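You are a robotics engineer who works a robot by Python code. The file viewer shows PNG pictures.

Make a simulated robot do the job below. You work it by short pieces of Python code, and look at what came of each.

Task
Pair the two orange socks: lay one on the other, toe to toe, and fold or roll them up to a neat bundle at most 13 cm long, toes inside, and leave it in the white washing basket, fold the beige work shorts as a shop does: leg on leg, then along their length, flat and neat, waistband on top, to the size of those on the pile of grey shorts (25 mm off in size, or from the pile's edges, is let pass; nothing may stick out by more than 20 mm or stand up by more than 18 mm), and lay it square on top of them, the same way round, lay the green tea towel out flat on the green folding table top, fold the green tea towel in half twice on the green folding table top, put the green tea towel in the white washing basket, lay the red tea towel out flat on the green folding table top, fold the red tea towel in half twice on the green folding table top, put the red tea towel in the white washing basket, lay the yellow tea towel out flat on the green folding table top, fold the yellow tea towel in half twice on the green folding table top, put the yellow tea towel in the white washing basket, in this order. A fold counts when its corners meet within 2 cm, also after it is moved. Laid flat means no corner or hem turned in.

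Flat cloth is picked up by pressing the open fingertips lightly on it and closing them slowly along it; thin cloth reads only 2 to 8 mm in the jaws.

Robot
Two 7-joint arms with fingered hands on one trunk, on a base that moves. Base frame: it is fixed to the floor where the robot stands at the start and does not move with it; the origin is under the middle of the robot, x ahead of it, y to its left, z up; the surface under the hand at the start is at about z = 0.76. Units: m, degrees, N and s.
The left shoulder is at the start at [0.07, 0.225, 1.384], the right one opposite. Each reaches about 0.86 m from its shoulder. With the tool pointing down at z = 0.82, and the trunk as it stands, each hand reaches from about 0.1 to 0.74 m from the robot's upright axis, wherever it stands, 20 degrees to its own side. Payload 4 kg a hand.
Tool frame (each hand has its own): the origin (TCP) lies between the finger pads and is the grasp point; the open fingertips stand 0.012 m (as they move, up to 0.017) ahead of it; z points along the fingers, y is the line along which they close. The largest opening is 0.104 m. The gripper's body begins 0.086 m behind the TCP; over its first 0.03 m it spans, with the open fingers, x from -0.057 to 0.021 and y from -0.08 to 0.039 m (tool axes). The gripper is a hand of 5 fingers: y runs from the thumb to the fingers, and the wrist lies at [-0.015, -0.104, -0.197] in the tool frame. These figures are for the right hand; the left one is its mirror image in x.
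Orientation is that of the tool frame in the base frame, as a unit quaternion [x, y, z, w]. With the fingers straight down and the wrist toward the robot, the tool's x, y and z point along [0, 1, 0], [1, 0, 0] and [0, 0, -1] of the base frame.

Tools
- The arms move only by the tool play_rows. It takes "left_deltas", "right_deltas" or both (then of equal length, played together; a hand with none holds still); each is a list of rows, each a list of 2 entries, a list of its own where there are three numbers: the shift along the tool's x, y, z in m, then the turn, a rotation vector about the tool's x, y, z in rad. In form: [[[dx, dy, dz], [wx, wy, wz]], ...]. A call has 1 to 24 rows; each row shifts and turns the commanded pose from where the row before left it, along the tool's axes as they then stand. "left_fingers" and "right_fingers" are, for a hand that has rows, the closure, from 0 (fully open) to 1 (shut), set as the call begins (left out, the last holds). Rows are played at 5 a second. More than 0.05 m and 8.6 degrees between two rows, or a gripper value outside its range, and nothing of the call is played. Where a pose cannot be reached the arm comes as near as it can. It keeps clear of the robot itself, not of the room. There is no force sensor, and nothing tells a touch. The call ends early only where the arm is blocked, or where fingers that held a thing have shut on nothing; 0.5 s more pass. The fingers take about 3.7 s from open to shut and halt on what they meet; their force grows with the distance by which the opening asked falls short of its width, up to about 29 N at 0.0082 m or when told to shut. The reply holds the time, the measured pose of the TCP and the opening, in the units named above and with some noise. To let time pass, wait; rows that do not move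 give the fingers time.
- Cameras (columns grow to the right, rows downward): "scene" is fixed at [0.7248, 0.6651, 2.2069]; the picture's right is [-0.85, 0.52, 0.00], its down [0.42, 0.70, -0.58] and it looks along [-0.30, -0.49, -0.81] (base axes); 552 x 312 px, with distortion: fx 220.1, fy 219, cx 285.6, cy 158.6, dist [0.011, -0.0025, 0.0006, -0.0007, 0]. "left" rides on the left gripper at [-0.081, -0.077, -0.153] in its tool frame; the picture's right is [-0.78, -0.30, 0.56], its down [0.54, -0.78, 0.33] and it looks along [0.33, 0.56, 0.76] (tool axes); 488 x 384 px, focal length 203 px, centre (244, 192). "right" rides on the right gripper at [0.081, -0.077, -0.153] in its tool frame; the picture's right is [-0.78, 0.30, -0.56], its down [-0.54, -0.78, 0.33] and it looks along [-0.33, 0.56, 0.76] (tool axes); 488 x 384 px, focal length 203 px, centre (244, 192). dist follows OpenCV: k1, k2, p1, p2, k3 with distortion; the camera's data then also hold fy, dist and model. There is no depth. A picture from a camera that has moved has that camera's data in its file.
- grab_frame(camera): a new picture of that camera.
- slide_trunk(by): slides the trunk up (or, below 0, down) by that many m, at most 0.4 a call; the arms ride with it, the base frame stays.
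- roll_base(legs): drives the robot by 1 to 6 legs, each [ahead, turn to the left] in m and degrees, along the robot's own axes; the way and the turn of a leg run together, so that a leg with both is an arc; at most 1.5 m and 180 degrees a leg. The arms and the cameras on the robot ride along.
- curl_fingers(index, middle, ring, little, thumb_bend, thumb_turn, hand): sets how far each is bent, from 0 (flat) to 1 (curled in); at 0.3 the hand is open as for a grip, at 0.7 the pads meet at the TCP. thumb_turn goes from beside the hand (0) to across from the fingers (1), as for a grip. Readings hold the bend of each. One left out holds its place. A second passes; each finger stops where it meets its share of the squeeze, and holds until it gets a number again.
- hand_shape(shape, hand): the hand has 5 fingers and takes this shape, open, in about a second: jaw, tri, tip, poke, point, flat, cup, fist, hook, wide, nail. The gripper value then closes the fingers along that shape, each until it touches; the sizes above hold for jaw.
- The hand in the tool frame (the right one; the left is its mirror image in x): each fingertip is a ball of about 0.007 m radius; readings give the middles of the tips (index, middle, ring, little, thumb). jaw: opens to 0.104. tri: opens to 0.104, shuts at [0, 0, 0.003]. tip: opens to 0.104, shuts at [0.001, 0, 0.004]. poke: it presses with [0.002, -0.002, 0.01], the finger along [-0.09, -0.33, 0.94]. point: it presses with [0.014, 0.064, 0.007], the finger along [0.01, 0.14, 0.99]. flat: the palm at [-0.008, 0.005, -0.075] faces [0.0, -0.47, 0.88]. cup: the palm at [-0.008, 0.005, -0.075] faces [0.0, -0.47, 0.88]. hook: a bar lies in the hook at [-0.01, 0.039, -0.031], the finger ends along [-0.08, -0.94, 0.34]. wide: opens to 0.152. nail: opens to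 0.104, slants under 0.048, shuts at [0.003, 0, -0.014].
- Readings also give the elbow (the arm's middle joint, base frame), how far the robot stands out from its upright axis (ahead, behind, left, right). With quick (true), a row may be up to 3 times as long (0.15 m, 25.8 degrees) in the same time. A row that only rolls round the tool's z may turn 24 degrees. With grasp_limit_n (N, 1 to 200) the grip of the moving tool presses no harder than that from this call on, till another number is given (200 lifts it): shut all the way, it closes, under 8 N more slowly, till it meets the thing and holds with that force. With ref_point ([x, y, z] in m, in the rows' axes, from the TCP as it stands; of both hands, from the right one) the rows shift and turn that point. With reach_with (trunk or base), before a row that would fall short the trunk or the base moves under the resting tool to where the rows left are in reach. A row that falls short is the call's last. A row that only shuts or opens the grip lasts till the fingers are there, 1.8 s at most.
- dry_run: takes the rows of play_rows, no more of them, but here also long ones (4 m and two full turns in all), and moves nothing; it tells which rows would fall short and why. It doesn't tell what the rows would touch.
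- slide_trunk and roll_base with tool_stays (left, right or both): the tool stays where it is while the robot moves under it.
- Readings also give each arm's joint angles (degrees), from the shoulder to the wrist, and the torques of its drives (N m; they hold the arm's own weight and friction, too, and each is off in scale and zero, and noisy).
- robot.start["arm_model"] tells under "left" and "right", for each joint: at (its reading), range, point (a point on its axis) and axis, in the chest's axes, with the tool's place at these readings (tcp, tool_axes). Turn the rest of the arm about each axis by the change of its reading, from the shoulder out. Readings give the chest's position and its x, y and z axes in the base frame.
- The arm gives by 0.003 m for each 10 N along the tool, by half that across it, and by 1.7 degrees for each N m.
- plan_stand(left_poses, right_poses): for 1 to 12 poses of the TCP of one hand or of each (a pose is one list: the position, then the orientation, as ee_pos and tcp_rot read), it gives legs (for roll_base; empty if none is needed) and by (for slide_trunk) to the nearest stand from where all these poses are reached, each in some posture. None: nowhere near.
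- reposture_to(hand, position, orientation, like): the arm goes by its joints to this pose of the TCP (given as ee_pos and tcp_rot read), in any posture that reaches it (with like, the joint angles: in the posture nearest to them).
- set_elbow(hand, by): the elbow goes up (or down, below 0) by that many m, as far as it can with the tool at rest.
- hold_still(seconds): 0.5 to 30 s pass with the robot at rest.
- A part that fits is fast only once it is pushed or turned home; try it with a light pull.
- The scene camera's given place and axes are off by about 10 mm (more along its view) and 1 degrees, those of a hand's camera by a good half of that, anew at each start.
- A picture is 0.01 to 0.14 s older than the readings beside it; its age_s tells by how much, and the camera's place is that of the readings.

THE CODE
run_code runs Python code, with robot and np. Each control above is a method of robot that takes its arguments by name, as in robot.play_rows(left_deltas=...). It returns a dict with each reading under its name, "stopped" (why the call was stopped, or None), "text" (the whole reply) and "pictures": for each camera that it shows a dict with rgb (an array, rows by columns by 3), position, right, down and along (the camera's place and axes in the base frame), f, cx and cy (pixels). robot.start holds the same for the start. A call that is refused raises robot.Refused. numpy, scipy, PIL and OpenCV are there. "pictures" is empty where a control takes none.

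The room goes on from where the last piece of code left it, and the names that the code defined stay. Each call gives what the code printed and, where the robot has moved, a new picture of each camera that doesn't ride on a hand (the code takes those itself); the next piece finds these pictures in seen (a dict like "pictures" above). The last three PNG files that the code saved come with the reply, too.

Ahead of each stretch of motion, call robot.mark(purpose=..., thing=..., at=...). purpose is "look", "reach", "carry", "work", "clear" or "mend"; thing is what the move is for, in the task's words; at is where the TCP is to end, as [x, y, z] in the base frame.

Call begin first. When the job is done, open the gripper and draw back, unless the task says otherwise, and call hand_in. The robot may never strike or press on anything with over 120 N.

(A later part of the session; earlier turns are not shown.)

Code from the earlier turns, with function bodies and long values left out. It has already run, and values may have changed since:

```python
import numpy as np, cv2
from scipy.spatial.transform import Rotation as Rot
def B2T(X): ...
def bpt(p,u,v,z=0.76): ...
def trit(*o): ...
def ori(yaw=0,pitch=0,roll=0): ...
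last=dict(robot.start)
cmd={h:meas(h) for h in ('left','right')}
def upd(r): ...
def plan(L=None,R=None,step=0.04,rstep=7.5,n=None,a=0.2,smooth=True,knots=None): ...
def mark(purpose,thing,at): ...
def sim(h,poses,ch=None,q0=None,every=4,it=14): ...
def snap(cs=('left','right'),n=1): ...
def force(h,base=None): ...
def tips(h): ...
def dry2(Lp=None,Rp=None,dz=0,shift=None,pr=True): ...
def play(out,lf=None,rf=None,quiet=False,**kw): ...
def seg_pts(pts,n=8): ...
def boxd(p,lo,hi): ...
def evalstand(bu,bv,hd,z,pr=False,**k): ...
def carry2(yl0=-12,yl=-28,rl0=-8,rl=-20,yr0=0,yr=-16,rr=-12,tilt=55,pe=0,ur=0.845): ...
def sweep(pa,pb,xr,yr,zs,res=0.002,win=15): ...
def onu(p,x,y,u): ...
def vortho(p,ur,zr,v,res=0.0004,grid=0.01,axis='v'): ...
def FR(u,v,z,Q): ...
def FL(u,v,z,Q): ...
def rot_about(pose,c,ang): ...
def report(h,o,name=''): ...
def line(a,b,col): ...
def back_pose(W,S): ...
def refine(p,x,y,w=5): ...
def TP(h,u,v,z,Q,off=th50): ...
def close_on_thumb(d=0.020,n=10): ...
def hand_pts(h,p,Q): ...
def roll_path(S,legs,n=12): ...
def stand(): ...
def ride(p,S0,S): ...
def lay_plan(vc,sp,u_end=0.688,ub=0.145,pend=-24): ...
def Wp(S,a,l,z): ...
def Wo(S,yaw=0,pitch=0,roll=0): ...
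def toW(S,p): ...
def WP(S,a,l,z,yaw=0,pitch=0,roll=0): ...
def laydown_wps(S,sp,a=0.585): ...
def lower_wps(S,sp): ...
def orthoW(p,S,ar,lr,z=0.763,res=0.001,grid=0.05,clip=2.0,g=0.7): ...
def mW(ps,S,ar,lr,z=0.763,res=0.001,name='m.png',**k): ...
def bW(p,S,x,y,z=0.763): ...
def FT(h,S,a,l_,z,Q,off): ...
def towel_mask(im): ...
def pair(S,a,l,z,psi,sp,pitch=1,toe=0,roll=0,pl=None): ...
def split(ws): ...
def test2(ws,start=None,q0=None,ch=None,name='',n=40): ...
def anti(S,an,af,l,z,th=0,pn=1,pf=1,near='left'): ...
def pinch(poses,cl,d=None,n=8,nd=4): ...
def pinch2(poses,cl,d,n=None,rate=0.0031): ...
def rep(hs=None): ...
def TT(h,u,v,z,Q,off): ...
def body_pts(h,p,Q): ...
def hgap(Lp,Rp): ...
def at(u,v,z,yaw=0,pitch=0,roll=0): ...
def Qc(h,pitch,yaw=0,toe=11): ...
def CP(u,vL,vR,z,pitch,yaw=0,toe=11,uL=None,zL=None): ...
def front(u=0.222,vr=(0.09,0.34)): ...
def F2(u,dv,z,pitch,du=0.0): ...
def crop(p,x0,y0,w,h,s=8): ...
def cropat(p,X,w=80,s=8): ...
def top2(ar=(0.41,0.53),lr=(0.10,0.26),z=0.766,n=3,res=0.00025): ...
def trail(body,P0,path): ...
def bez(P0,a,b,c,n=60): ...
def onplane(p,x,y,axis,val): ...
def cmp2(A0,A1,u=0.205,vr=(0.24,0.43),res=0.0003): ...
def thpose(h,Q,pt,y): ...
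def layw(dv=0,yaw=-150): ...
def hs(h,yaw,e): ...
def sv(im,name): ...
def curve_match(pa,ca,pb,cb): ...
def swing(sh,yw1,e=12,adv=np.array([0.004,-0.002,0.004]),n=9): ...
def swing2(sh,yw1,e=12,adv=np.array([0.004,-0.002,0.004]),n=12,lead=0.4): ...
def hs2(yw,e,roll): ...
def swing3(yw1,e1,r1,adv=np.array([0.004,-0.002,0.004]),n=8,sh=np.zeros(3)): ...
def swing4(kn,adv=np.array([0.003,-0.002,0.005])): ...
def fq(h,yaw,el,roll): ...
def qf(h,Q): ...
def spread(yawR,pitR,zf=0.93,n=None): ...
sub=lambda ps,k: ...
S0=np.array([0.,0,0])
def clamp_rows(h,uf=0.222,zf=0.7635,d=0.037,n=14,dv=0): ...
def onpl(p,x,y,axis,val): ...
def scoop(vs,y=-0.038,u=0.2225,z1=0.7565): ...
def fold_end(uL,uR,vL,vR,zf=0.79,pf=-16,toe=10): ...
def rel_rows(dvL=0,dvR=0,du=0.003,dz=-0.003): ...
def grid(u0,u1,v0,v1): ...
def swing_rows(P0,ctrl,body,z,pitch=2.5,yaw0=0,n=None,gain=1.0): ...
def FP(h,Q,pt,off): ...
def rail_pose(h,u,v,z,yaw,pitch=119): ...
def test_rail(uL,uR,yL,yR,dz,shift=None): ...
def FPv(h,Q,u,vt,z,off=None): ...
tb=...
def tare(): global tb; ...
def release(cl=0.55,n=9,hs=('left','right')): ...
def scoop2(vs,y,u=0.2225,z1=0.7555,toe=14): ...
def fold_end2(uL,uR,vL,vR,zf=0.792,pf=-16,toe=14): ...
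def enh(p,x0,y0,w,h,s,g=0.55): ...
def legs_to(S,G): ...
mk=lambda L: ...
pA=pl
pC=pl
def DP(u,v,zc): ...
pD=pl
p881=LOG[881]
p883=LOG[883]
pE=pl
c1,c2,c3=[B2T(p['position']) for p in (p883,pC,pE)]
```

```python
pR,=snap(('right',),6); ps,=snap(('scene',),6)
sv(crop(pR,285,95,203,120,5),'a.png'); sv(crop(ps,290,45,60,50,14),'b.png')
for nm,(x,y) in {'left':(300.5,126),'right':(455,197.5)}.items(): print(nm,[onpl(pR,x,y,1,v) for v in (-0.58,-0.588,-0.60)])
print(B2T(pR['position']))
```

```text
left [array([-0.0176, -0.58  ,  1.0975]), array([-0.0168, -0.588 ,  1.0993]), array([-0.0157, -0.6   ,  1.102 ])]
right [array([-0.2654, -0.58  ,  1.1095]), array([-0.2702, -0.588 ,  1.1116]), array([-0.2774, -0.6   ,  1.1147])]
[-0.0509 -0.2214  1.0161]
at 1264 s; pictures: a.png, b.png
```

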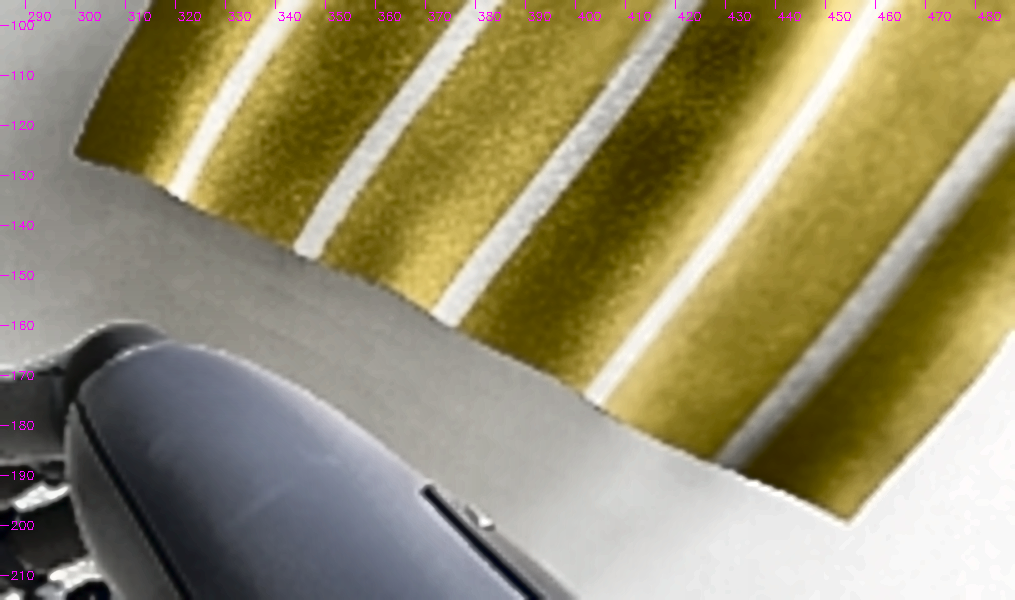

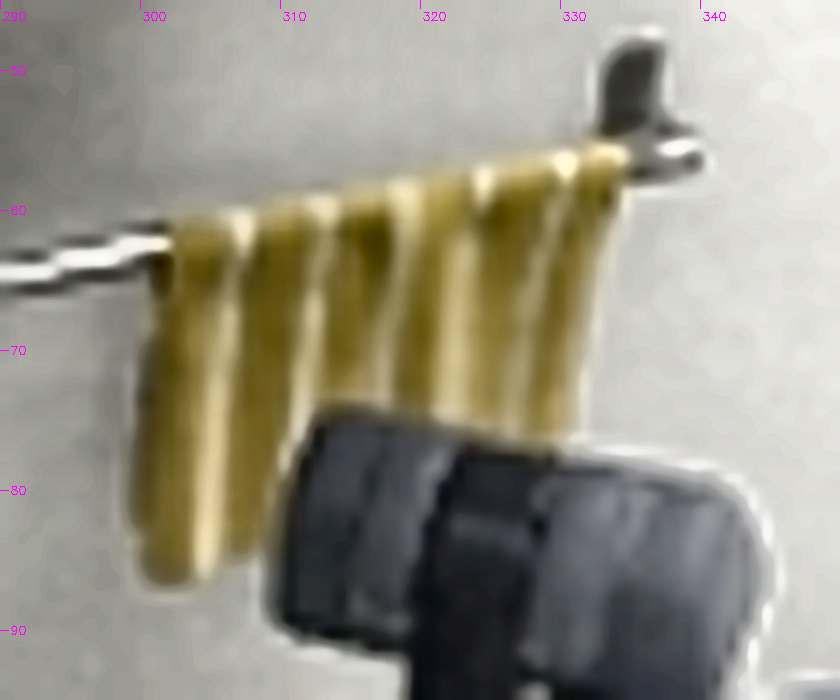

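```python
def ypath(yl,yr):
    Lw=[(np.array([0.28,-0.47,0.935]),Qc('left',28,-94,10)),(np.array([0.15,-0.47,1.02]),ori((yl-94)/2,75)),rail_pose('left',-0.037,-0.555,1.068,yl)]
    Rw=[(np.array([-0.12,-0.42,0.99]),ori((yr-70)/2,70)),(np.array([-0.20,-0.48,1.05]),ori(yr,100)),rail_pose('right',-0.25,-0.555,1.078,yr)]
    return plan(Lw,Rw,step=0.04,rstep=7.5)
for yl,yr in ((-100,-90),(-108,-95)):
    o=ypath(yl,yr); print(yl,yr,len(o['left']),'hgap',hgap(o['left'],o['right']))
    ex={h:o[h]+[rail_pose(h,u,-0.602,1.11,y),rail_pose(h,u,-0.52,1.26,y,90)] for h,u,y in (('left',-0.037,yl),('right',-0.25,yr))}
    dry2(ex['left'],ex['right'])
    for h in ex: sim(h,ex[h],every=6)
```

```text
-100 -90 21 hgap 0.03425506136134722
   left hand would fall short: row 18, 19, 20, 21, 22, 23 (row 18: the arm would meet the robot's body; short by 0.03 m and 6.0 degrees; the last pose is in reach with the trunk moved by -0.25 m; with reach_with the robot looks for a place from which the rows are
0 [ 0.31 -0.58  0.87] [-92.  14. -12.] err 0.000 [ 40.  15. -49.  70.  35. -38.  18.] elb [ 0.45 -0.13  1.04] wr [ 0.37 -0.43  1.03]
6 [ 0.26 -0.47  0.96] [-94.  38.  -9.] err 0.000 [ 14.  22. -40. 110.  -1. -33.  34.] elb [0.44 0.01 0.98] wr [ 0.32 -0.27  1.04]
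12 [ 0.14 -0.47  1.03] [-97.  79.  -0.] err 0.000 [-10. -17. -24.  95. -32.  24.  14.] elb [0.19 0.05 0.97] wr [ 0.18 -0.26  0.96]
16 [ 0.03 -0.51  1.07] [  80.   74. -179.] err 0.015 [ 16. -21. -43.  53.   8.  65. -20.] elb [ 0.21 -0.08  0.99] wr [ 0.07 -0.35  0.91]
17 [ 0.   -0.52  1.08] [  80.   68. -180.] err 0.085 [ 27. -21. -53.  35.  21.  79. -24.] elb [ 0.23 -0.14  1.02] wr [ 0.09 -0.38  0.88]
18 [-0.02 -0.53  1.09] [  80.   64. -180.] err 0.183 [ 35. -21. -61.  20.  30.  90. -24.] elb [ 0.24 -0.17  1.04] wr [ 0.14 -0.4   0.86]
19 [-0.03 -0.54  1.09] [  80.   62. -180.] err 0.277 [ 40. -21. -63.   8.  35.  98. -21.] elb [ 0.25 -0.18  1.05] wr [ 0.19 -0.41  0.84]
20 [-0.03 -0.54  1.09] [ 80.  61. 180.] err 0.299 [ 42. -21. -65.   4.  38. 101. -19.] elb [ 0.25 -0.19  1.06] wr [ 0.21 -0.42  0.85]
21 [-0.03 -0.58  1.14] [ 80.  61. 180.] err 0.323 [ 49. -21. -65.   4.  42.  96. -18.] elb [ 0.26 -0.22  1.09] wr [ 0.23 -0.46  0.9 ]
code554:9: UserWarning: Gimbal lock detected. Setting third angle to zero since it is not possible to uniquely determine all angles.
  for h in ex: sim(h,ex[h],every=6)
22 [-0.04 -0.52  1.29] [-100.   90.    0.] err 0.968 [101. -21. -46.   4.  61. 113.  52.] elb [ 0.28 -0.27  1.35] wr [ 0.27 -0.58  1.41]
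0 [-0.04 -0.4   0.95] [-70.  45.  11.] err 0.000 [-24.  74. -43. 132. -77. -57. 129.] elb [-0.42 -0.18  1.18] wr [-0.16 -0.22  1.01]
6 [-0.1  -0.41  0.98] [-78.  64.   3.] err 0.000 [-22.  70. -50. 126. -90. -81. 128.] elb [-0.42 -0.18  1.16] wr [-0.17 -0.2   0.97]
12 [-0.17 -0.46  1.03] [  40.   89. -127.] err 0.000 [ -23.   64.  -39.  110. -103.  -96.  135.] elb [-0.41 -0.16  1.13] wr [-0.2  -0.26  0.92]
18 [-0.24 -0.53  1.1 ] [ 90.  63. 180.] err 0.000 [ -13.   56.  -22.   88. -114.  -99.  153.] elb [-0.38 -0.17  1.09] wr [-0.26 -0.4   0.92]
22 [-0.25 -0.52  1.29] [-90.  90.   0.] err 0.000 [  -8.  129.  -49.  136.  -53. -112.  160.] elb [-0.35 -0.23  1.47] wr [-0.26 -0.32  1.19]
-108 -95 21 hgap 0.05297728809886367
   left hand would fall short: row 18, 19, 20, 21, 22, 23 (row 18: the arm would meet the robot's body; short by 0.02 m and 4.0 degrees; the last pose is in reach with the trunk moved by 0.05 m; with reach_with the robot looks for a place from which the rows are 
0 [ 0.31 -0.58  0.87] [-92.  14. -12.] err 0.000 [ 40.  15. -49.  70.  35. -38.  18.] elb [ 0.45 -0.13  1.04] wr [ 0.37 -0.43  1.03]
6 [ 0.26 -0.47  0.96] [-94.  38.  -9.] err 0.000 [ 14.  23. -40. 110.   1. -32.  34.] elb [0.44 0.01 0.98] wr [ 0.32 -0.27  1.04]
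12 [ 0.14 -0.47  1.03] [-100.   79.   -1.] err 0.000 [ -7. -12. -27.  95. -29.  23.  17.] elb [0.23 0.04 0.96] wr [ 0.19 -0.26  0.96]
17 [ 0.   -0.52  1.08] [  72.   68. -179.] err 0.063 [ 27. -21. -50.  37.  15.  77. -15.] elb [ 0.23 -0.14  1.02] wr [ 0.09 -0.39  0.89]
18 [-0.02 -0.53  1.09] [  72.   64. -180.] err 0.163 [ 36. -21. -57.  20.  25.  89. -15.] elb [ 0.24 -0.17  1.04] wr [ 0.14 -0.4   0.87]
19 [-0.03 -0.54  1.09] [  72.   62. -180.] err 0.223 [ 40. -21. -61.  12.  30.  94. -14.] elb [ 0.25 -0.18  1.05] wr [ 0.17 -0.41  0.86]
20 [-0.03 -0.54  1.09] [ 72.  61. 180.] err 0.286 [ 42. -21. -64.   4.  33.  98. -12.] elb [ 0.25 -0.19  1.06] wr [ 0.21 -0.41  0.85]
21 [-0.03 -0.58  1.14] [ 72.  61. 180.] err 0.308 [ 49. -21. -63.   4.  37.  94. -11.] elb [ 0.26 -0.22  1.09] wr [ 0.23 -0.46  0.9 ]
22 [-0.04 -0.52  1.29] [-108.   90.    0.] err 0.940 [102. -21. -46.   4.  55. 113.  55.] elb [ 0.28 -0.27  1.36] wr [ 0.27 -0.57  1.42]
0 [-0.04 -0.4   0.95] [-70.  45.  11.] err 0.000 [-24.  74. -43. 132. -77. -57. 129.] elb [-0.42 -0.18  1.18] wr [-0.16 -0.22  1.01]
6 [-0.1  -0.41  0.98] [-79.  63.   3.] err 0.000 [-22.  69. -49. 126. -89. -81. 126.] elb [-0.42 -0.17  1.15] wr [-0.16 -0.2   0.97]
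12 [-0.17 -0.46  1.03] [ -9.  89. -82.] err 0.000 [ -24.   61.  -36.  111. -103.  -95.  131.] elb [-0.4  -0.15  1.12] wr [-0.19 -0.26  0.92]
18 [-0.24 -0.53  1.1 ] [ 85.  63. 180.] err 0.000 [ -13.   54.  -20.   89. -115.  -98.  148.] elb [-0.37 -0.17  1.08] wr [-0.25 -0.4   0.92]
22 [-0.25 -0.52  1.29] [-95.  90.   0.] err 0.000 [-62.  57.  50. 138. -68. -55. 120.] elb [-0.43 -0.07  1.19] wr [-0.25 -0.32  1.19]
at 1264 s; pictures: scene
```

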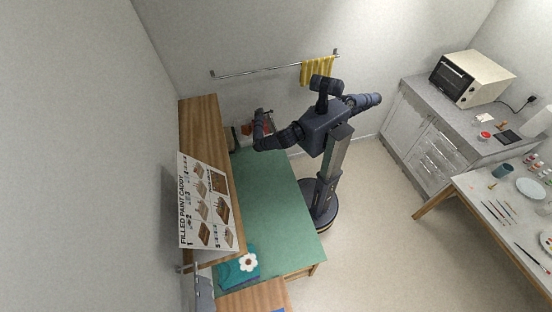

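```python
def rotW(pose,a,c=None):
    c=np.array([*stand()[:2],0]) if c is None else c; Rz=Rot.from_euler('z',a,degrees=True).as_matrix()
    return (c+Rz@(np.array(pose[0])-c),Rz@pose[1])
A=35; yl,yr=-103,-98
Lw=[(np.array([0.29,-0.475,0.925]),Qc('left',16,-93,11))]
Lw2=[(np.array([0.29,-0.44,0.99]),ori(-80,60)),rotW(rail_pose('left',-0.035,-0.48,1.045,yl,105),A)]
Rw=[rotW(rail_pose('right',-0.235,-0.40,1.03,yr,92),A)]
o1=plan(Lw+Lw2,Rw,step=0.04,rstep=7.5); print(len(o1['left']),hgap(o1['left'],o1['right']),o1['left'][-1][0],o1['right'][-1][0])
ex={h:o1[h]+[rotW(p,A) for p in (rail_pose(h,u,-0.555,1.07,y),rail_pose(h,u,-0.602,1.11,y),rail_pose(h,u,-0.57,1.19,y,105),rail_pose(h,u,-0.52,1.26,y,90))] for h,u,y in (('left',-0.037,yl),('right',-0.25,yr))}
dry2(ex['left'],ex['right'])
for h in ex: sim(h,ex[h],every=5)
```

```text
20 0.055649795707433274 [ 0.2769 -0.4357  1.0756] [ 0.0695 -0.4917  1.0624]
   every row is in reach
0 [ 0.31 -0.58  0.87] [-92.  14. -12.] err 0.000 [ 41.  15. -49.  70.  35. -38.  18.] elb [ 0.45 -0.13  1.04] wr [ 0.37 -0.43  1.03]
5 [ 0.29 -0.47  0.94] [-91.  23.  -9.] err 0.000 [ 23.  27. -45. 109.  12. -49.  37.] elb [ 0.48 -0.03  1.01] wr [ 0.34 -0.3   1.07]
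10 [ 0.29 -0.44  0.98] [-81.  56.  -1.] err 0.000 [ -6.   8. -30. 114. -57. -22.  59.] elb [0.33 0.08 0.95] wr [ 0.27 -0.22  1.01]
15 [ 0.28 -0.44  1.05] [159.  89. 129.] err 0.000 [  10.   17.  -54.   97. -118.  -61.  116.] elb [0.4  0.02 0.97] wr [ 0.24 -0.25  0.94]
20 [ 0.32 -0.49  1.1 ] [112.  61. 180.] err 0.000 [  35.   12.  -69.   65. -122.  -92.  131.] elb [ 0.42 -0.11  1.02] wr [ 0.28 -0.37  0.91]
code555:11: UserWarning: Gimbal lock detected. Setting third angle to zero since it is not possible to uniquely determine all angles.
  for h in ex: sim(h,ex[h],every=5)
23 [ 0.3  -0.48  1.29] [-68.  90.   0.] err 0.000 [ 37.  16. -53. 120. -70. -60.  70.] elb [ 0.45 -0.12  1.03] wr [ 0.24 -0.29  1.19]
0 [-0.04 -0.4   0.95] [-70.  45.  11.] err 0.000 [-24.  74. -43. 132. -77. -56. 128.] elb [-0.42 -0.18  1.18] wr [-0.16 -0.22  1.01]
5 [-0.01 -0.42  0.98] [-71.  57.  11.] err 0.000 [-15.  67. -47. 129. -85. -59. 127.] elb [-0.41 -0.18  1.14] wr [-0.13 -0.23  1.  ]
10 [ 0.02 -0.45  1.01] [-72.  71.  10.] err 0.000 [ -6.  57. -50. 122. -95. -62. 128.] elb [-0.37 -0.19  1.09] wr [-0.09 -0.26  0.97]
15 [ 0.06 -0.48  1.05] [-76.  86.  13.] err 0.000 [   6.   50.  -55.  113. -105.  -67.  130.] elb [-0.33 -0.22  1.06] wr [-0.05 -0.31  0.96]
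20 [ 0.14 -0.61  1.1 ] [117.  61. 180.] err 0.000 [  39.   21.  -64.   57. -122.  -91.  156.] elb [-0.14 -0.33  1.04] wr [ 0.07 -0.51  0.91]
23 [ 0.13 -0.6   1.29] [-63.  90.   0.] err 0.000 [ 45.  45. -52. 117. -62. -50. 102.] elb [-0.27 -0.35  1.12] wr [ 0.02 -0.43  1.19]
at 1264 s; pictures: scene
```

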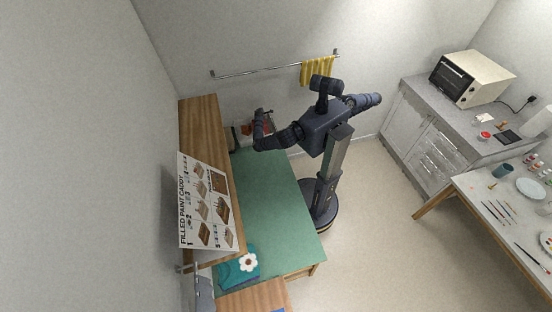

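```python
mark('reach','yellow tea towel',(-0.037,-0.555,1.10))
play({h:o1[h][:5] for h in o1},quiet=True)
pl,=snap(('left',),8); pF=pl
sv(crop(pl,225,180,60,50,15),'a.png'); sv(enh(pl,150,150,220,220,4,0.7),'b.png')
mW([pl],S0,(0.24,0.48),(-0.68,-0.40),0.779,0.0003); print(B2T(pl['position']))
```

```text
[ 0.2457 -0.3623  1.0546]
at 1265 s; pictures: scene, a.png, b.png, m.png
```

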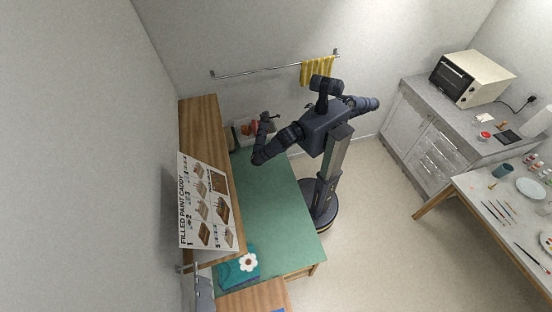

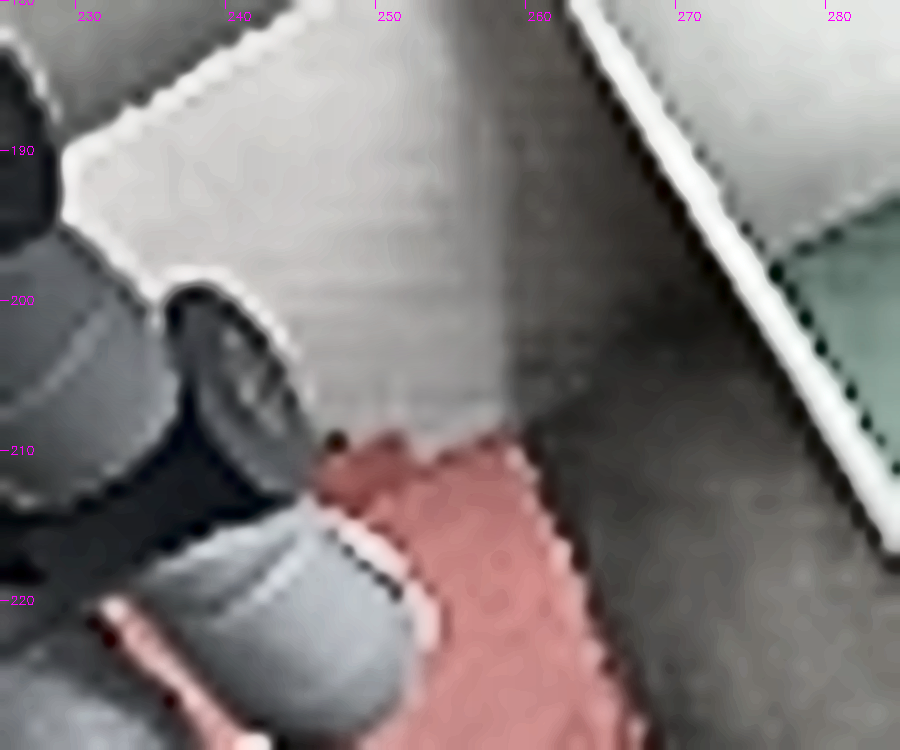

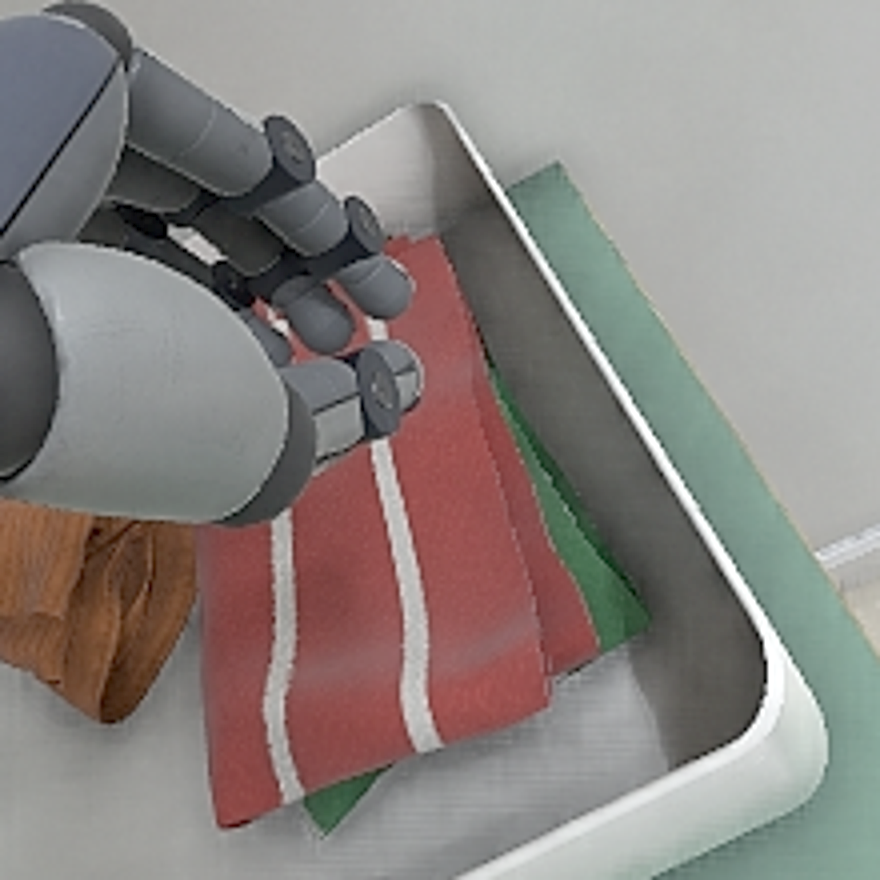

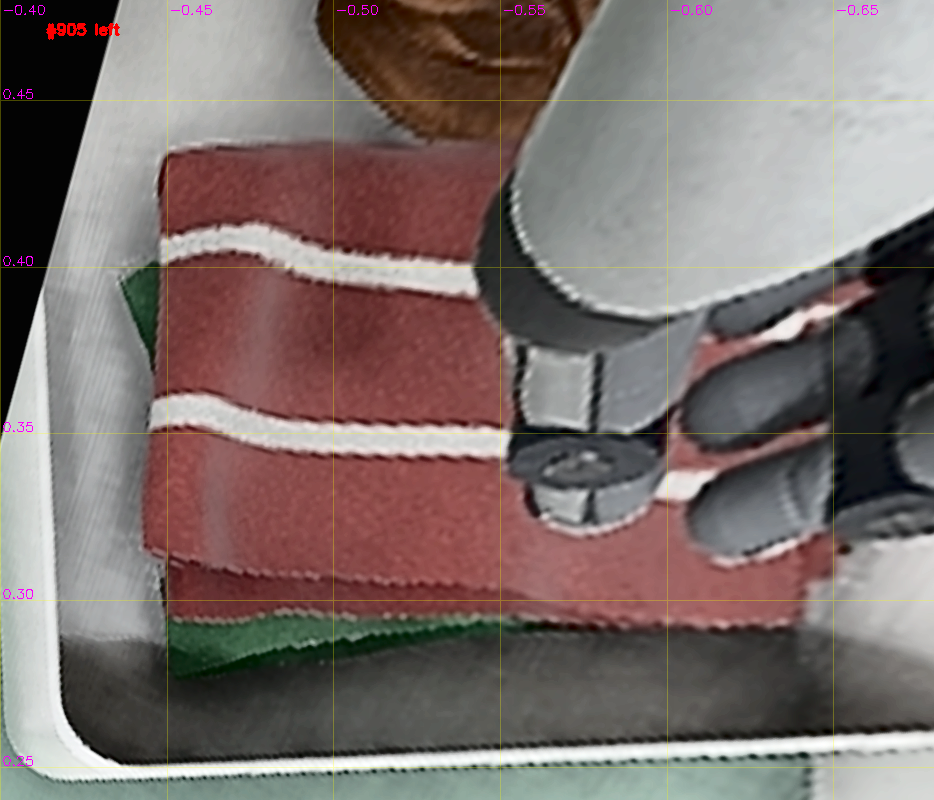

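```python
a=trit((pE,264.3,225.2),(pF,251.2,207.9)); b=trit((pE,277,228.2),(pF,258.7,208.7)); c=trit((pE,275.3,226.9),(pF,258.3,208.0))
print(a,b,c,np.linalg.norm(a[0]-b[0]),np.linalg.norm(a[0]-c[0]))
sv(crop(pF,260,285,60,55,15),'a.png')
print([bpt(pF,286.8,326,z) for z in (0.775,0.785,0.79)],bpt(pF,299.3,312.5,0.777))
```

```text
(array([ 0.3079, -0.6581,  0.7732]), [0.0003, 0.0003]) (array([ 0.2926, -0.6382,  0.7808]), [0.0006, 0.0006]) (array([ 0.2939, -0.6442,  0.7769]), [0.0001, 0.0001]) 0.02626901525616079 0.02004118837683455
[array([ 0.3168, -0.4448,  0.775 ]), array([ 0.3143, -0.4418,  0.785 ]), array([ 0.313 , -0.4404,  0.79  ])] [ 0.2959 -0.4517  0.777 ]
at 1265 s; pictures: a.png
```

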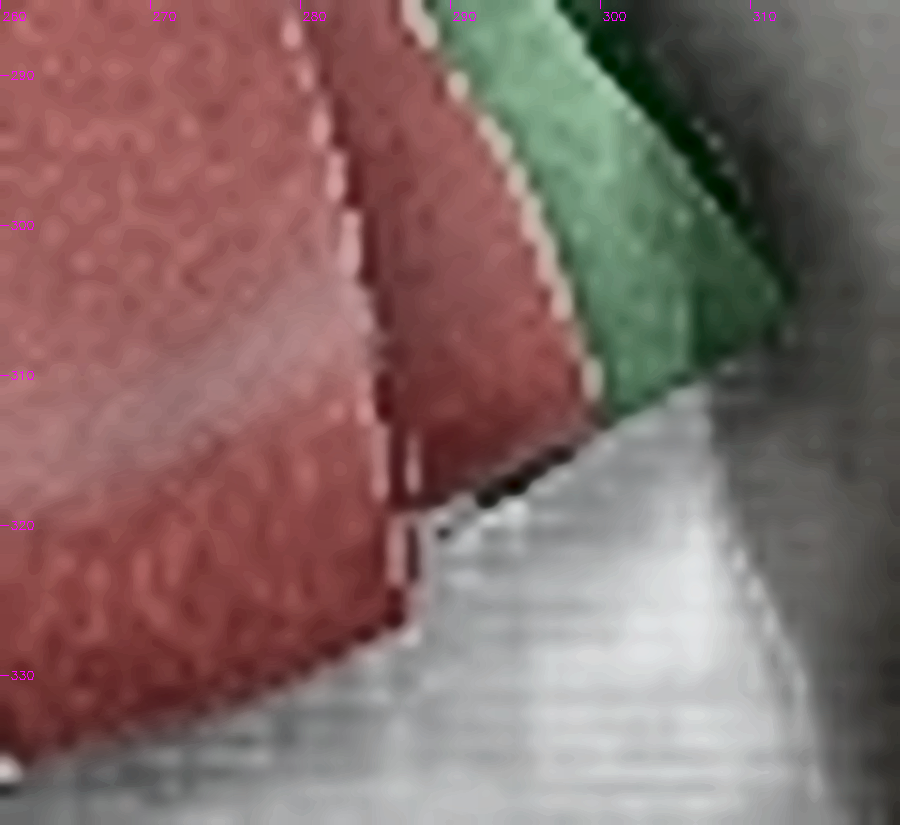

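```python
Qd=Qc('left',1,-94,8)
TS=np.array(last['left_fingertips']); dz=(TS@Qd.T); print(dz.round(4))
def DP(u,v,zc): return (np.array([u,v,zc-dz[:,2].min()]),Qd)
mark('mend','red tea towel',DP(0.32,-0.468,0.79)[0])
o=plan([DP(0.325,-0.466,0.84),DP(0.333,-0.462,0.803),DP(0.333,-0.462,0.7905)],None,step=0.03)
b=body_pts('left',*o['left'][-1]); print(b[b[:,1]>-0.405][:,2].min())
if dry2(o['left']):
    play(o,quiet=True); tare()
    pl0,=snap(('left',),4)
    play({'left':[DP(0.329,-0.464,0.7905),DP(0.325,-0.466,0.7905)]},quiet=True)
    pl,=snap(('left',),4)
    mW([pl0,pl],S0,(0.26,0.40),(-0.53,-0.41),0.78,0.0002); sv(enh(pl,100,100,300,284,3,0.7),'b.png')
```

```text
[[-0.0076 -0.0074 -0.0035]
 [ 0.0094 -0.0101 -0.0051]
 [ 0.0258 -0.0109 -0.0027]
 [ 0.0431 -0.0145  0.0055]
 [ 0.0001  0.0098 -0.0025]]
0.8515833715396363
   every row is in reach
at 1268 s; pictures: scene, m.png, b.png
```

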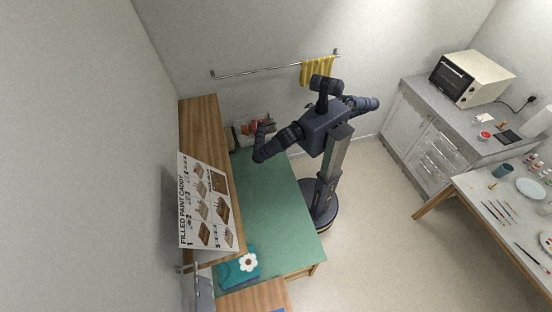

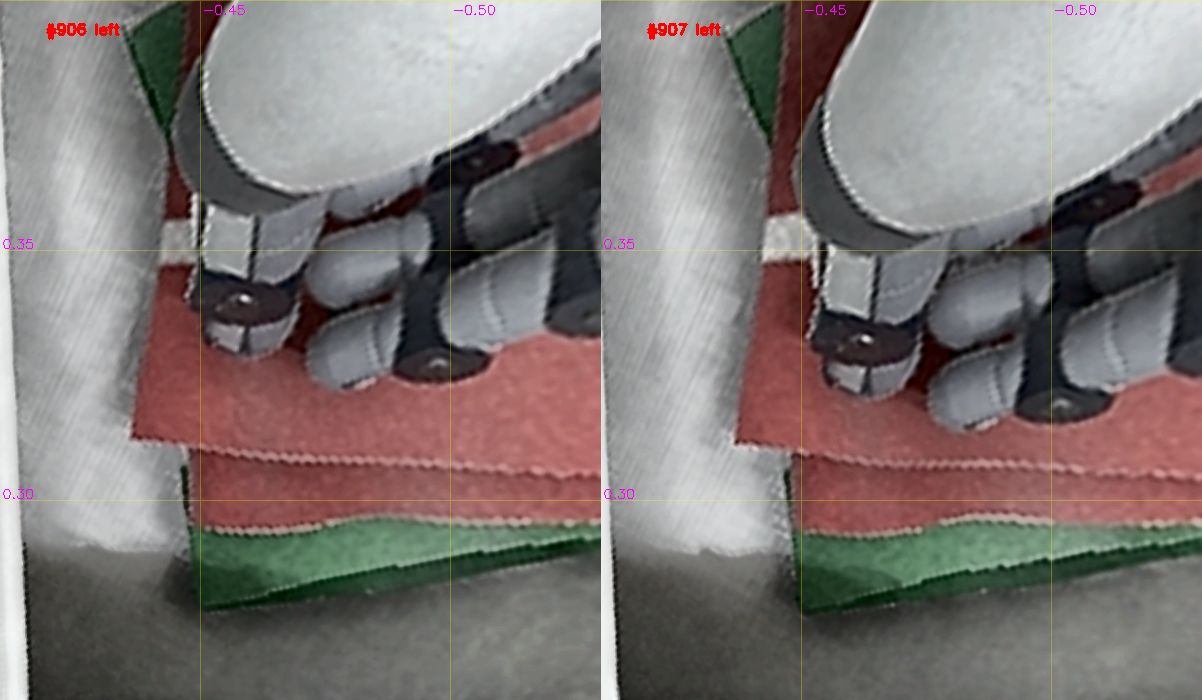

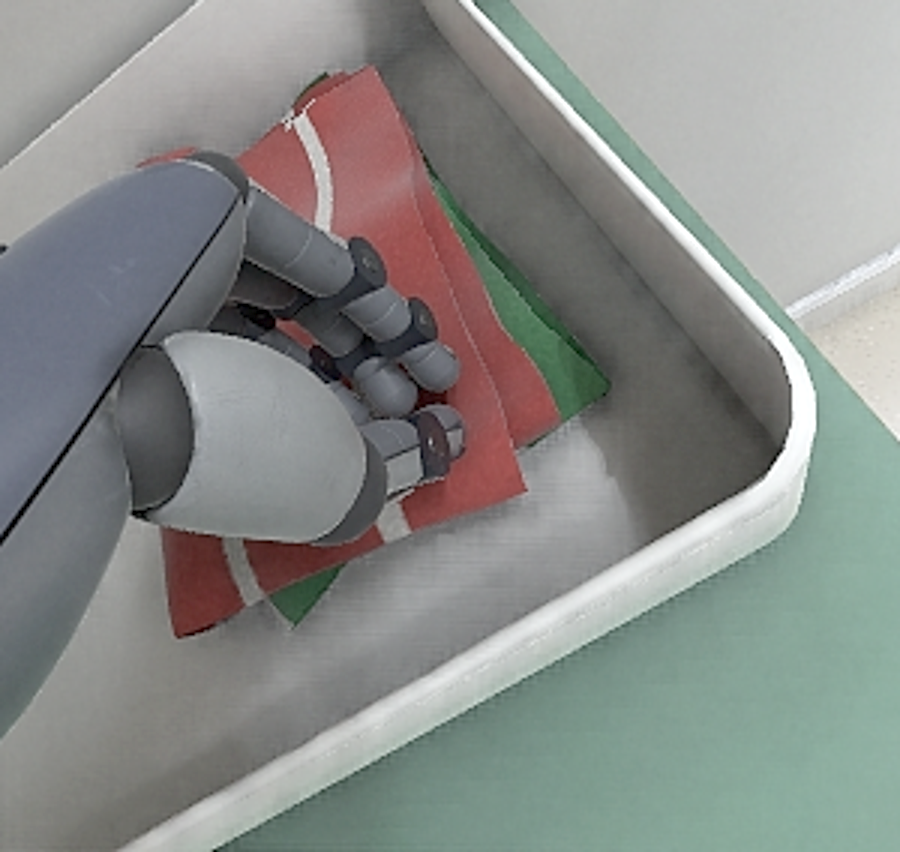

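```python
play({'left':[DP(0.325,-0.467,0.7865),DP(0.325,-0.467,0.7842),DP(0.3215,-0.4705,0.7842),DP(0.318,-0.474,0.7842)]},quiet=True)
print(force('left',tb['left']).round(1))
pl1,=snap(('left',),4)
mW([pl,pl1],S0,(0.26,0.40),(-0.53,-0.41),0.78,0.0002); sv(enh(pl1,100,100,300,284,3,0.7),'b.png'); sv(crop(pl1,185,112,60,45,14),'a.png')
```

```text
[-0.1  0.4  0.8]
at 1269 s; pictures: scene, m.png, b.png, a.png
```

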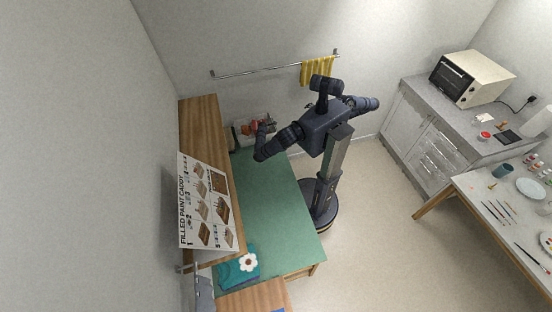

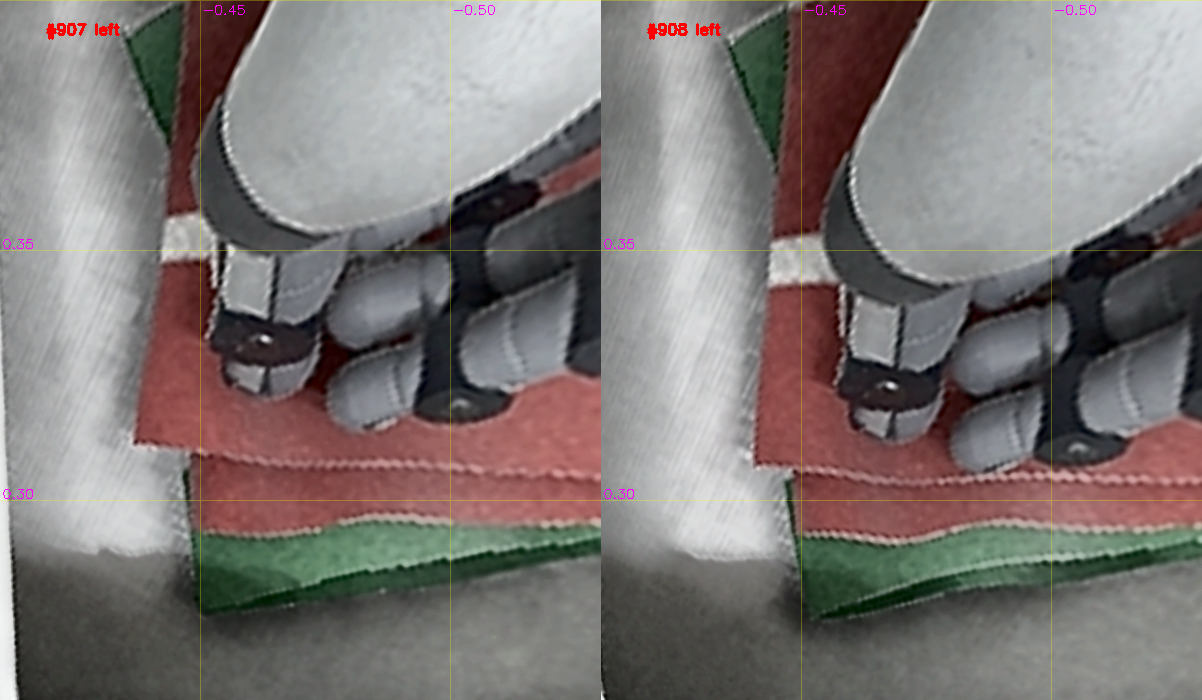

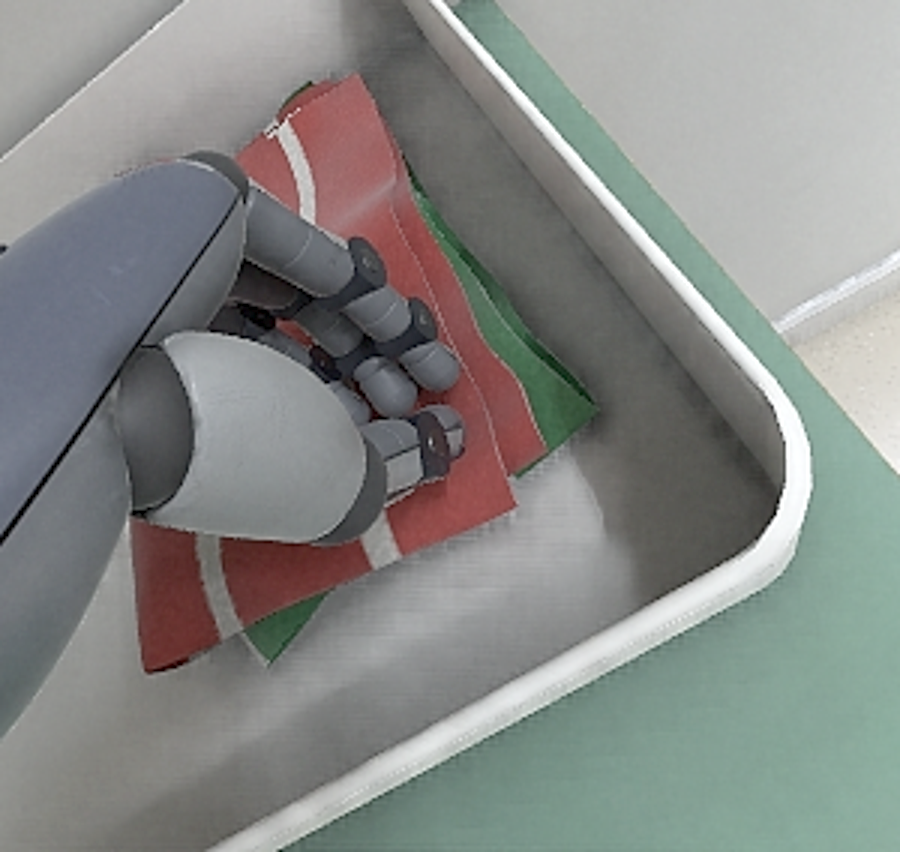

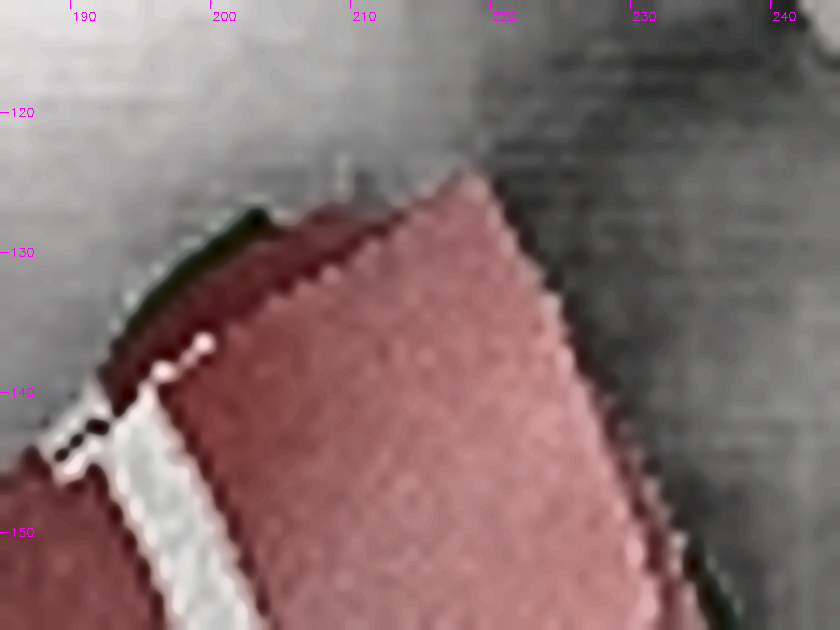

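```python
print(B2T(pl1['position']))
sv(crop(pl,195,112,45,30,20),'a.png'); sv(crop(pl1,190,115,45,30,20),'b.png')
a=trit((pE,264.3,225.2),(pl1,209.5,125.7)); b=trit((pE,277,228.2),(pl1,218.3,123.5)); g=trit((pE,258.8,225.9),(pl1,203.3,126))
print(a,b,g,np.linalg.norm(a[0]-b[0]))
```

```text
[ 0.264  -0.3987  0.9395]
(array([ 0.3082, -0.6603,  0.7705]), [0.0001, 0.0001]) (array([ 0.293 , -0.6402,  0.7781]), [0.0008, 0.0008]) (array([ 0.3148, -0.6583,  0.7773]), [0.0002, 0.0002]) 0.02625847224992362
at 1269 s; pictures: a.png, b.png
```

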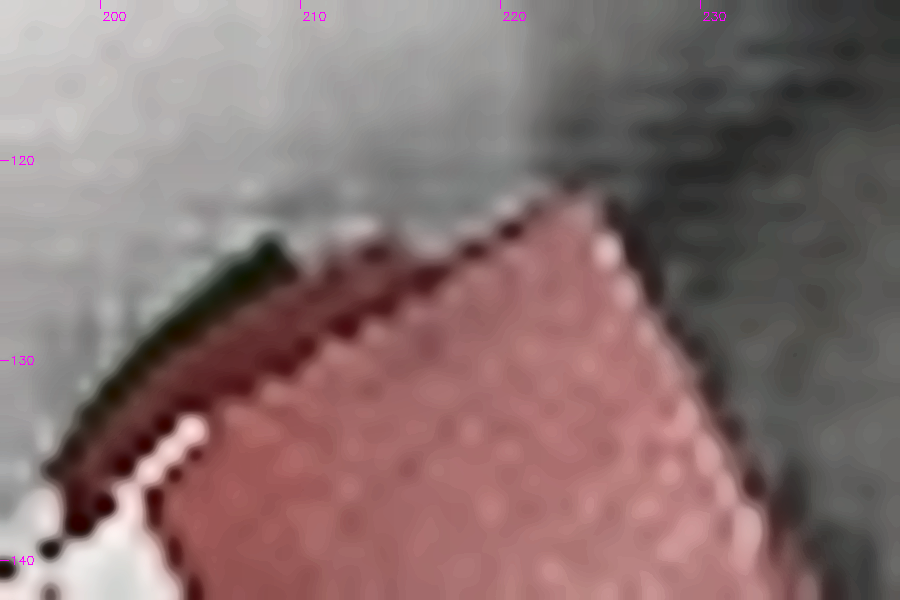

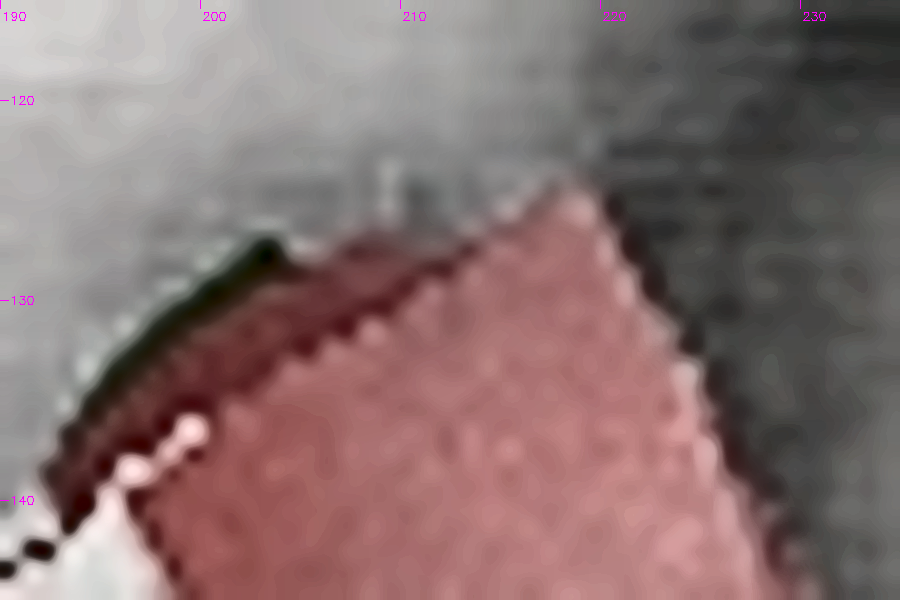

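```python
p0,Q0=cmd['left']
Qp=Qc('left',2,-92,-6)
offP=np.array([-0.0135,0.063,0.0])
mark('mend','red tea towel',FP('left',Qp,(0.324,-0.652,0.779),offP)[0])
o=plan([(p0+[0,-0.002,0.03],Q0),FP('left',Qp,(0.324,-0.625,0.865),offP)],None,step=0.035,rstep=6)
if dry2(o['left']+[FP('left',Qp,(0.324,-0.652,0.779),offP)]):
    play(o,quiet=True)
    r=upd(robot.hand_shape(shape='point',hand='left')); print(last['left_fingertips']); print(tips('left').round(4))
pl,pr_=snap(('left','right'),6); pG=pl
sv(enh(pl,100,100,300,284,3,0.7),'b.png'); sv(enh(pr_,0,0,488,384,2,0.7),'c.png')
mW([pl],S0,(0.24,0.44),(-0.68,-0.48),0.777,0.00025)
```

```text
every row is in reach
[[-0.0132, 0.0628, -0.0013], [0.0098, -0.0077, -0.0517], [0.0246, -0.0114, -0.0556], [0.0368, -0.0101, -0.0617], [-0.0202, 0.033, -0.0272]]
[[ 0.3234 -0.6259  0.8659]
 [ 0.3439 -0.5544  0.9159]
 [ 0.3583 -0.5511  0.9212]
 [ 0.3698 -0.5526  0.9285]
 [ 0.315  -0.595   0.8899]]
at 1272 s; pictures: scene, b.png, c.png, m.png
```

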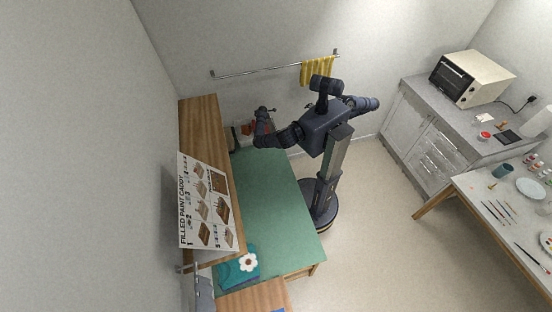

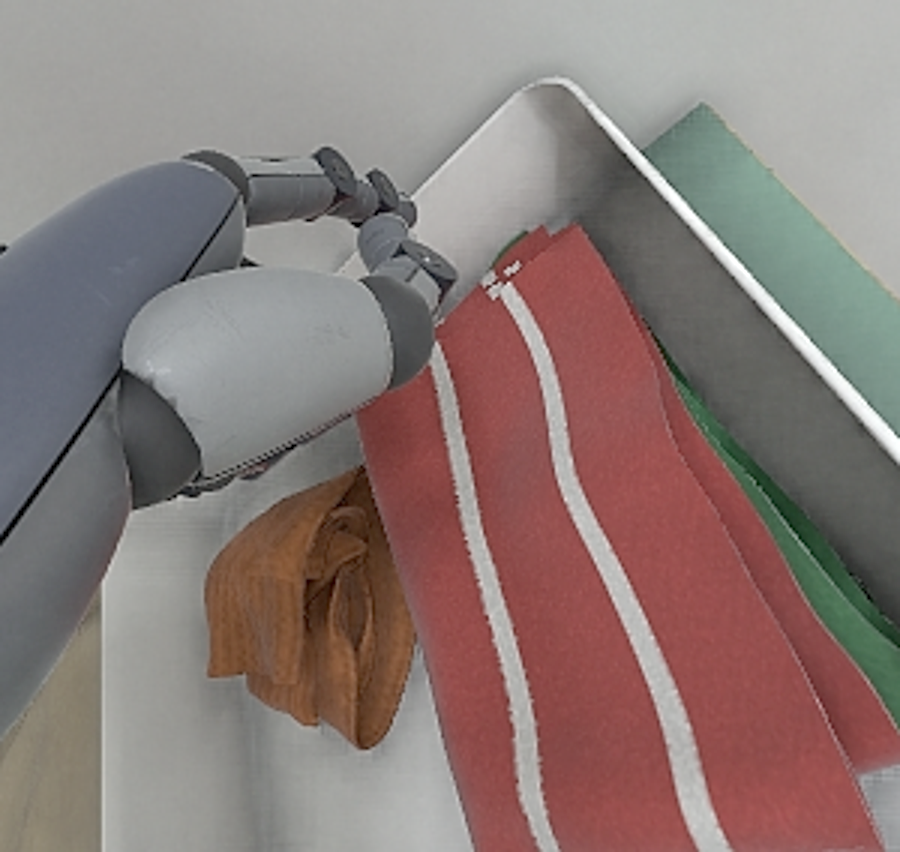

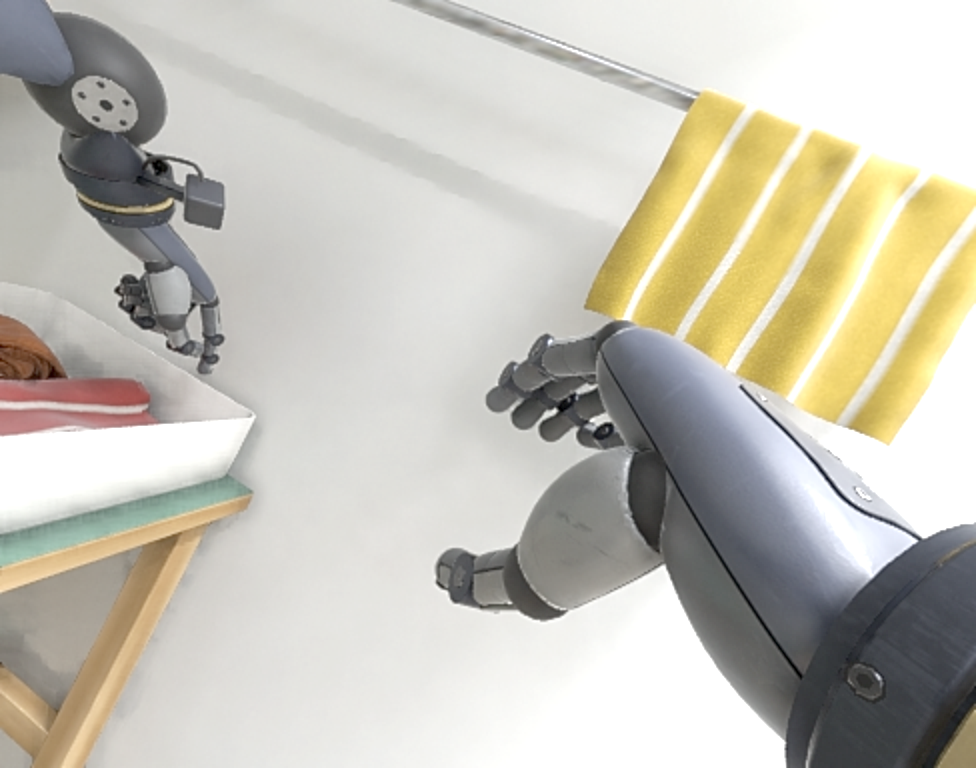

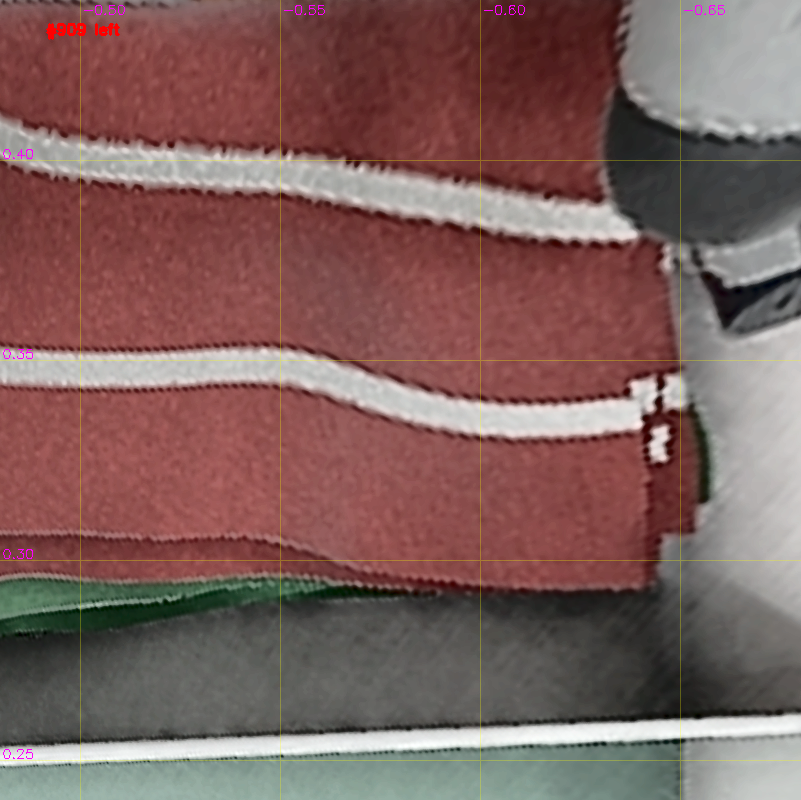

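```python
offP=np.array(last['left_fingertips'][0]); Qp=Qc('left',8,-92,-6)
PP=lambda u,v,z:FP('left',Qp,(u,v,z),offP)
o=plan([PP(0.324,-0.645,0.82),PP(0.324,-0.6515,0.79),PP(0.324,-0.6515,0.7805)],None,step=0.02)
if dry2(o['left']):
    play(o,quiet=True); tare()
    pl0,=snap(('left',),4)
    play({'left':[PP(0.321,-0.651,0.7805),PP(0.318,-0.6505,0.7805)]},quiet=True)
    pl,=snap(('left',),4)
    print(tips('left')[0],force('left',tb['left']).round(1))
    mW([pl0,pl],S0,(0.25,0.35),(-0.68,-0.60),0.775,0.00015); sv(crop(pl,205,140,80,70,11),'b.png')
```

```text
every row is in reach
[ 0.3196 -0.6488  0.7783] [-1.4 -5.2 -1.7]
at 1275 s; pictures: scene, m.png, b.png
```

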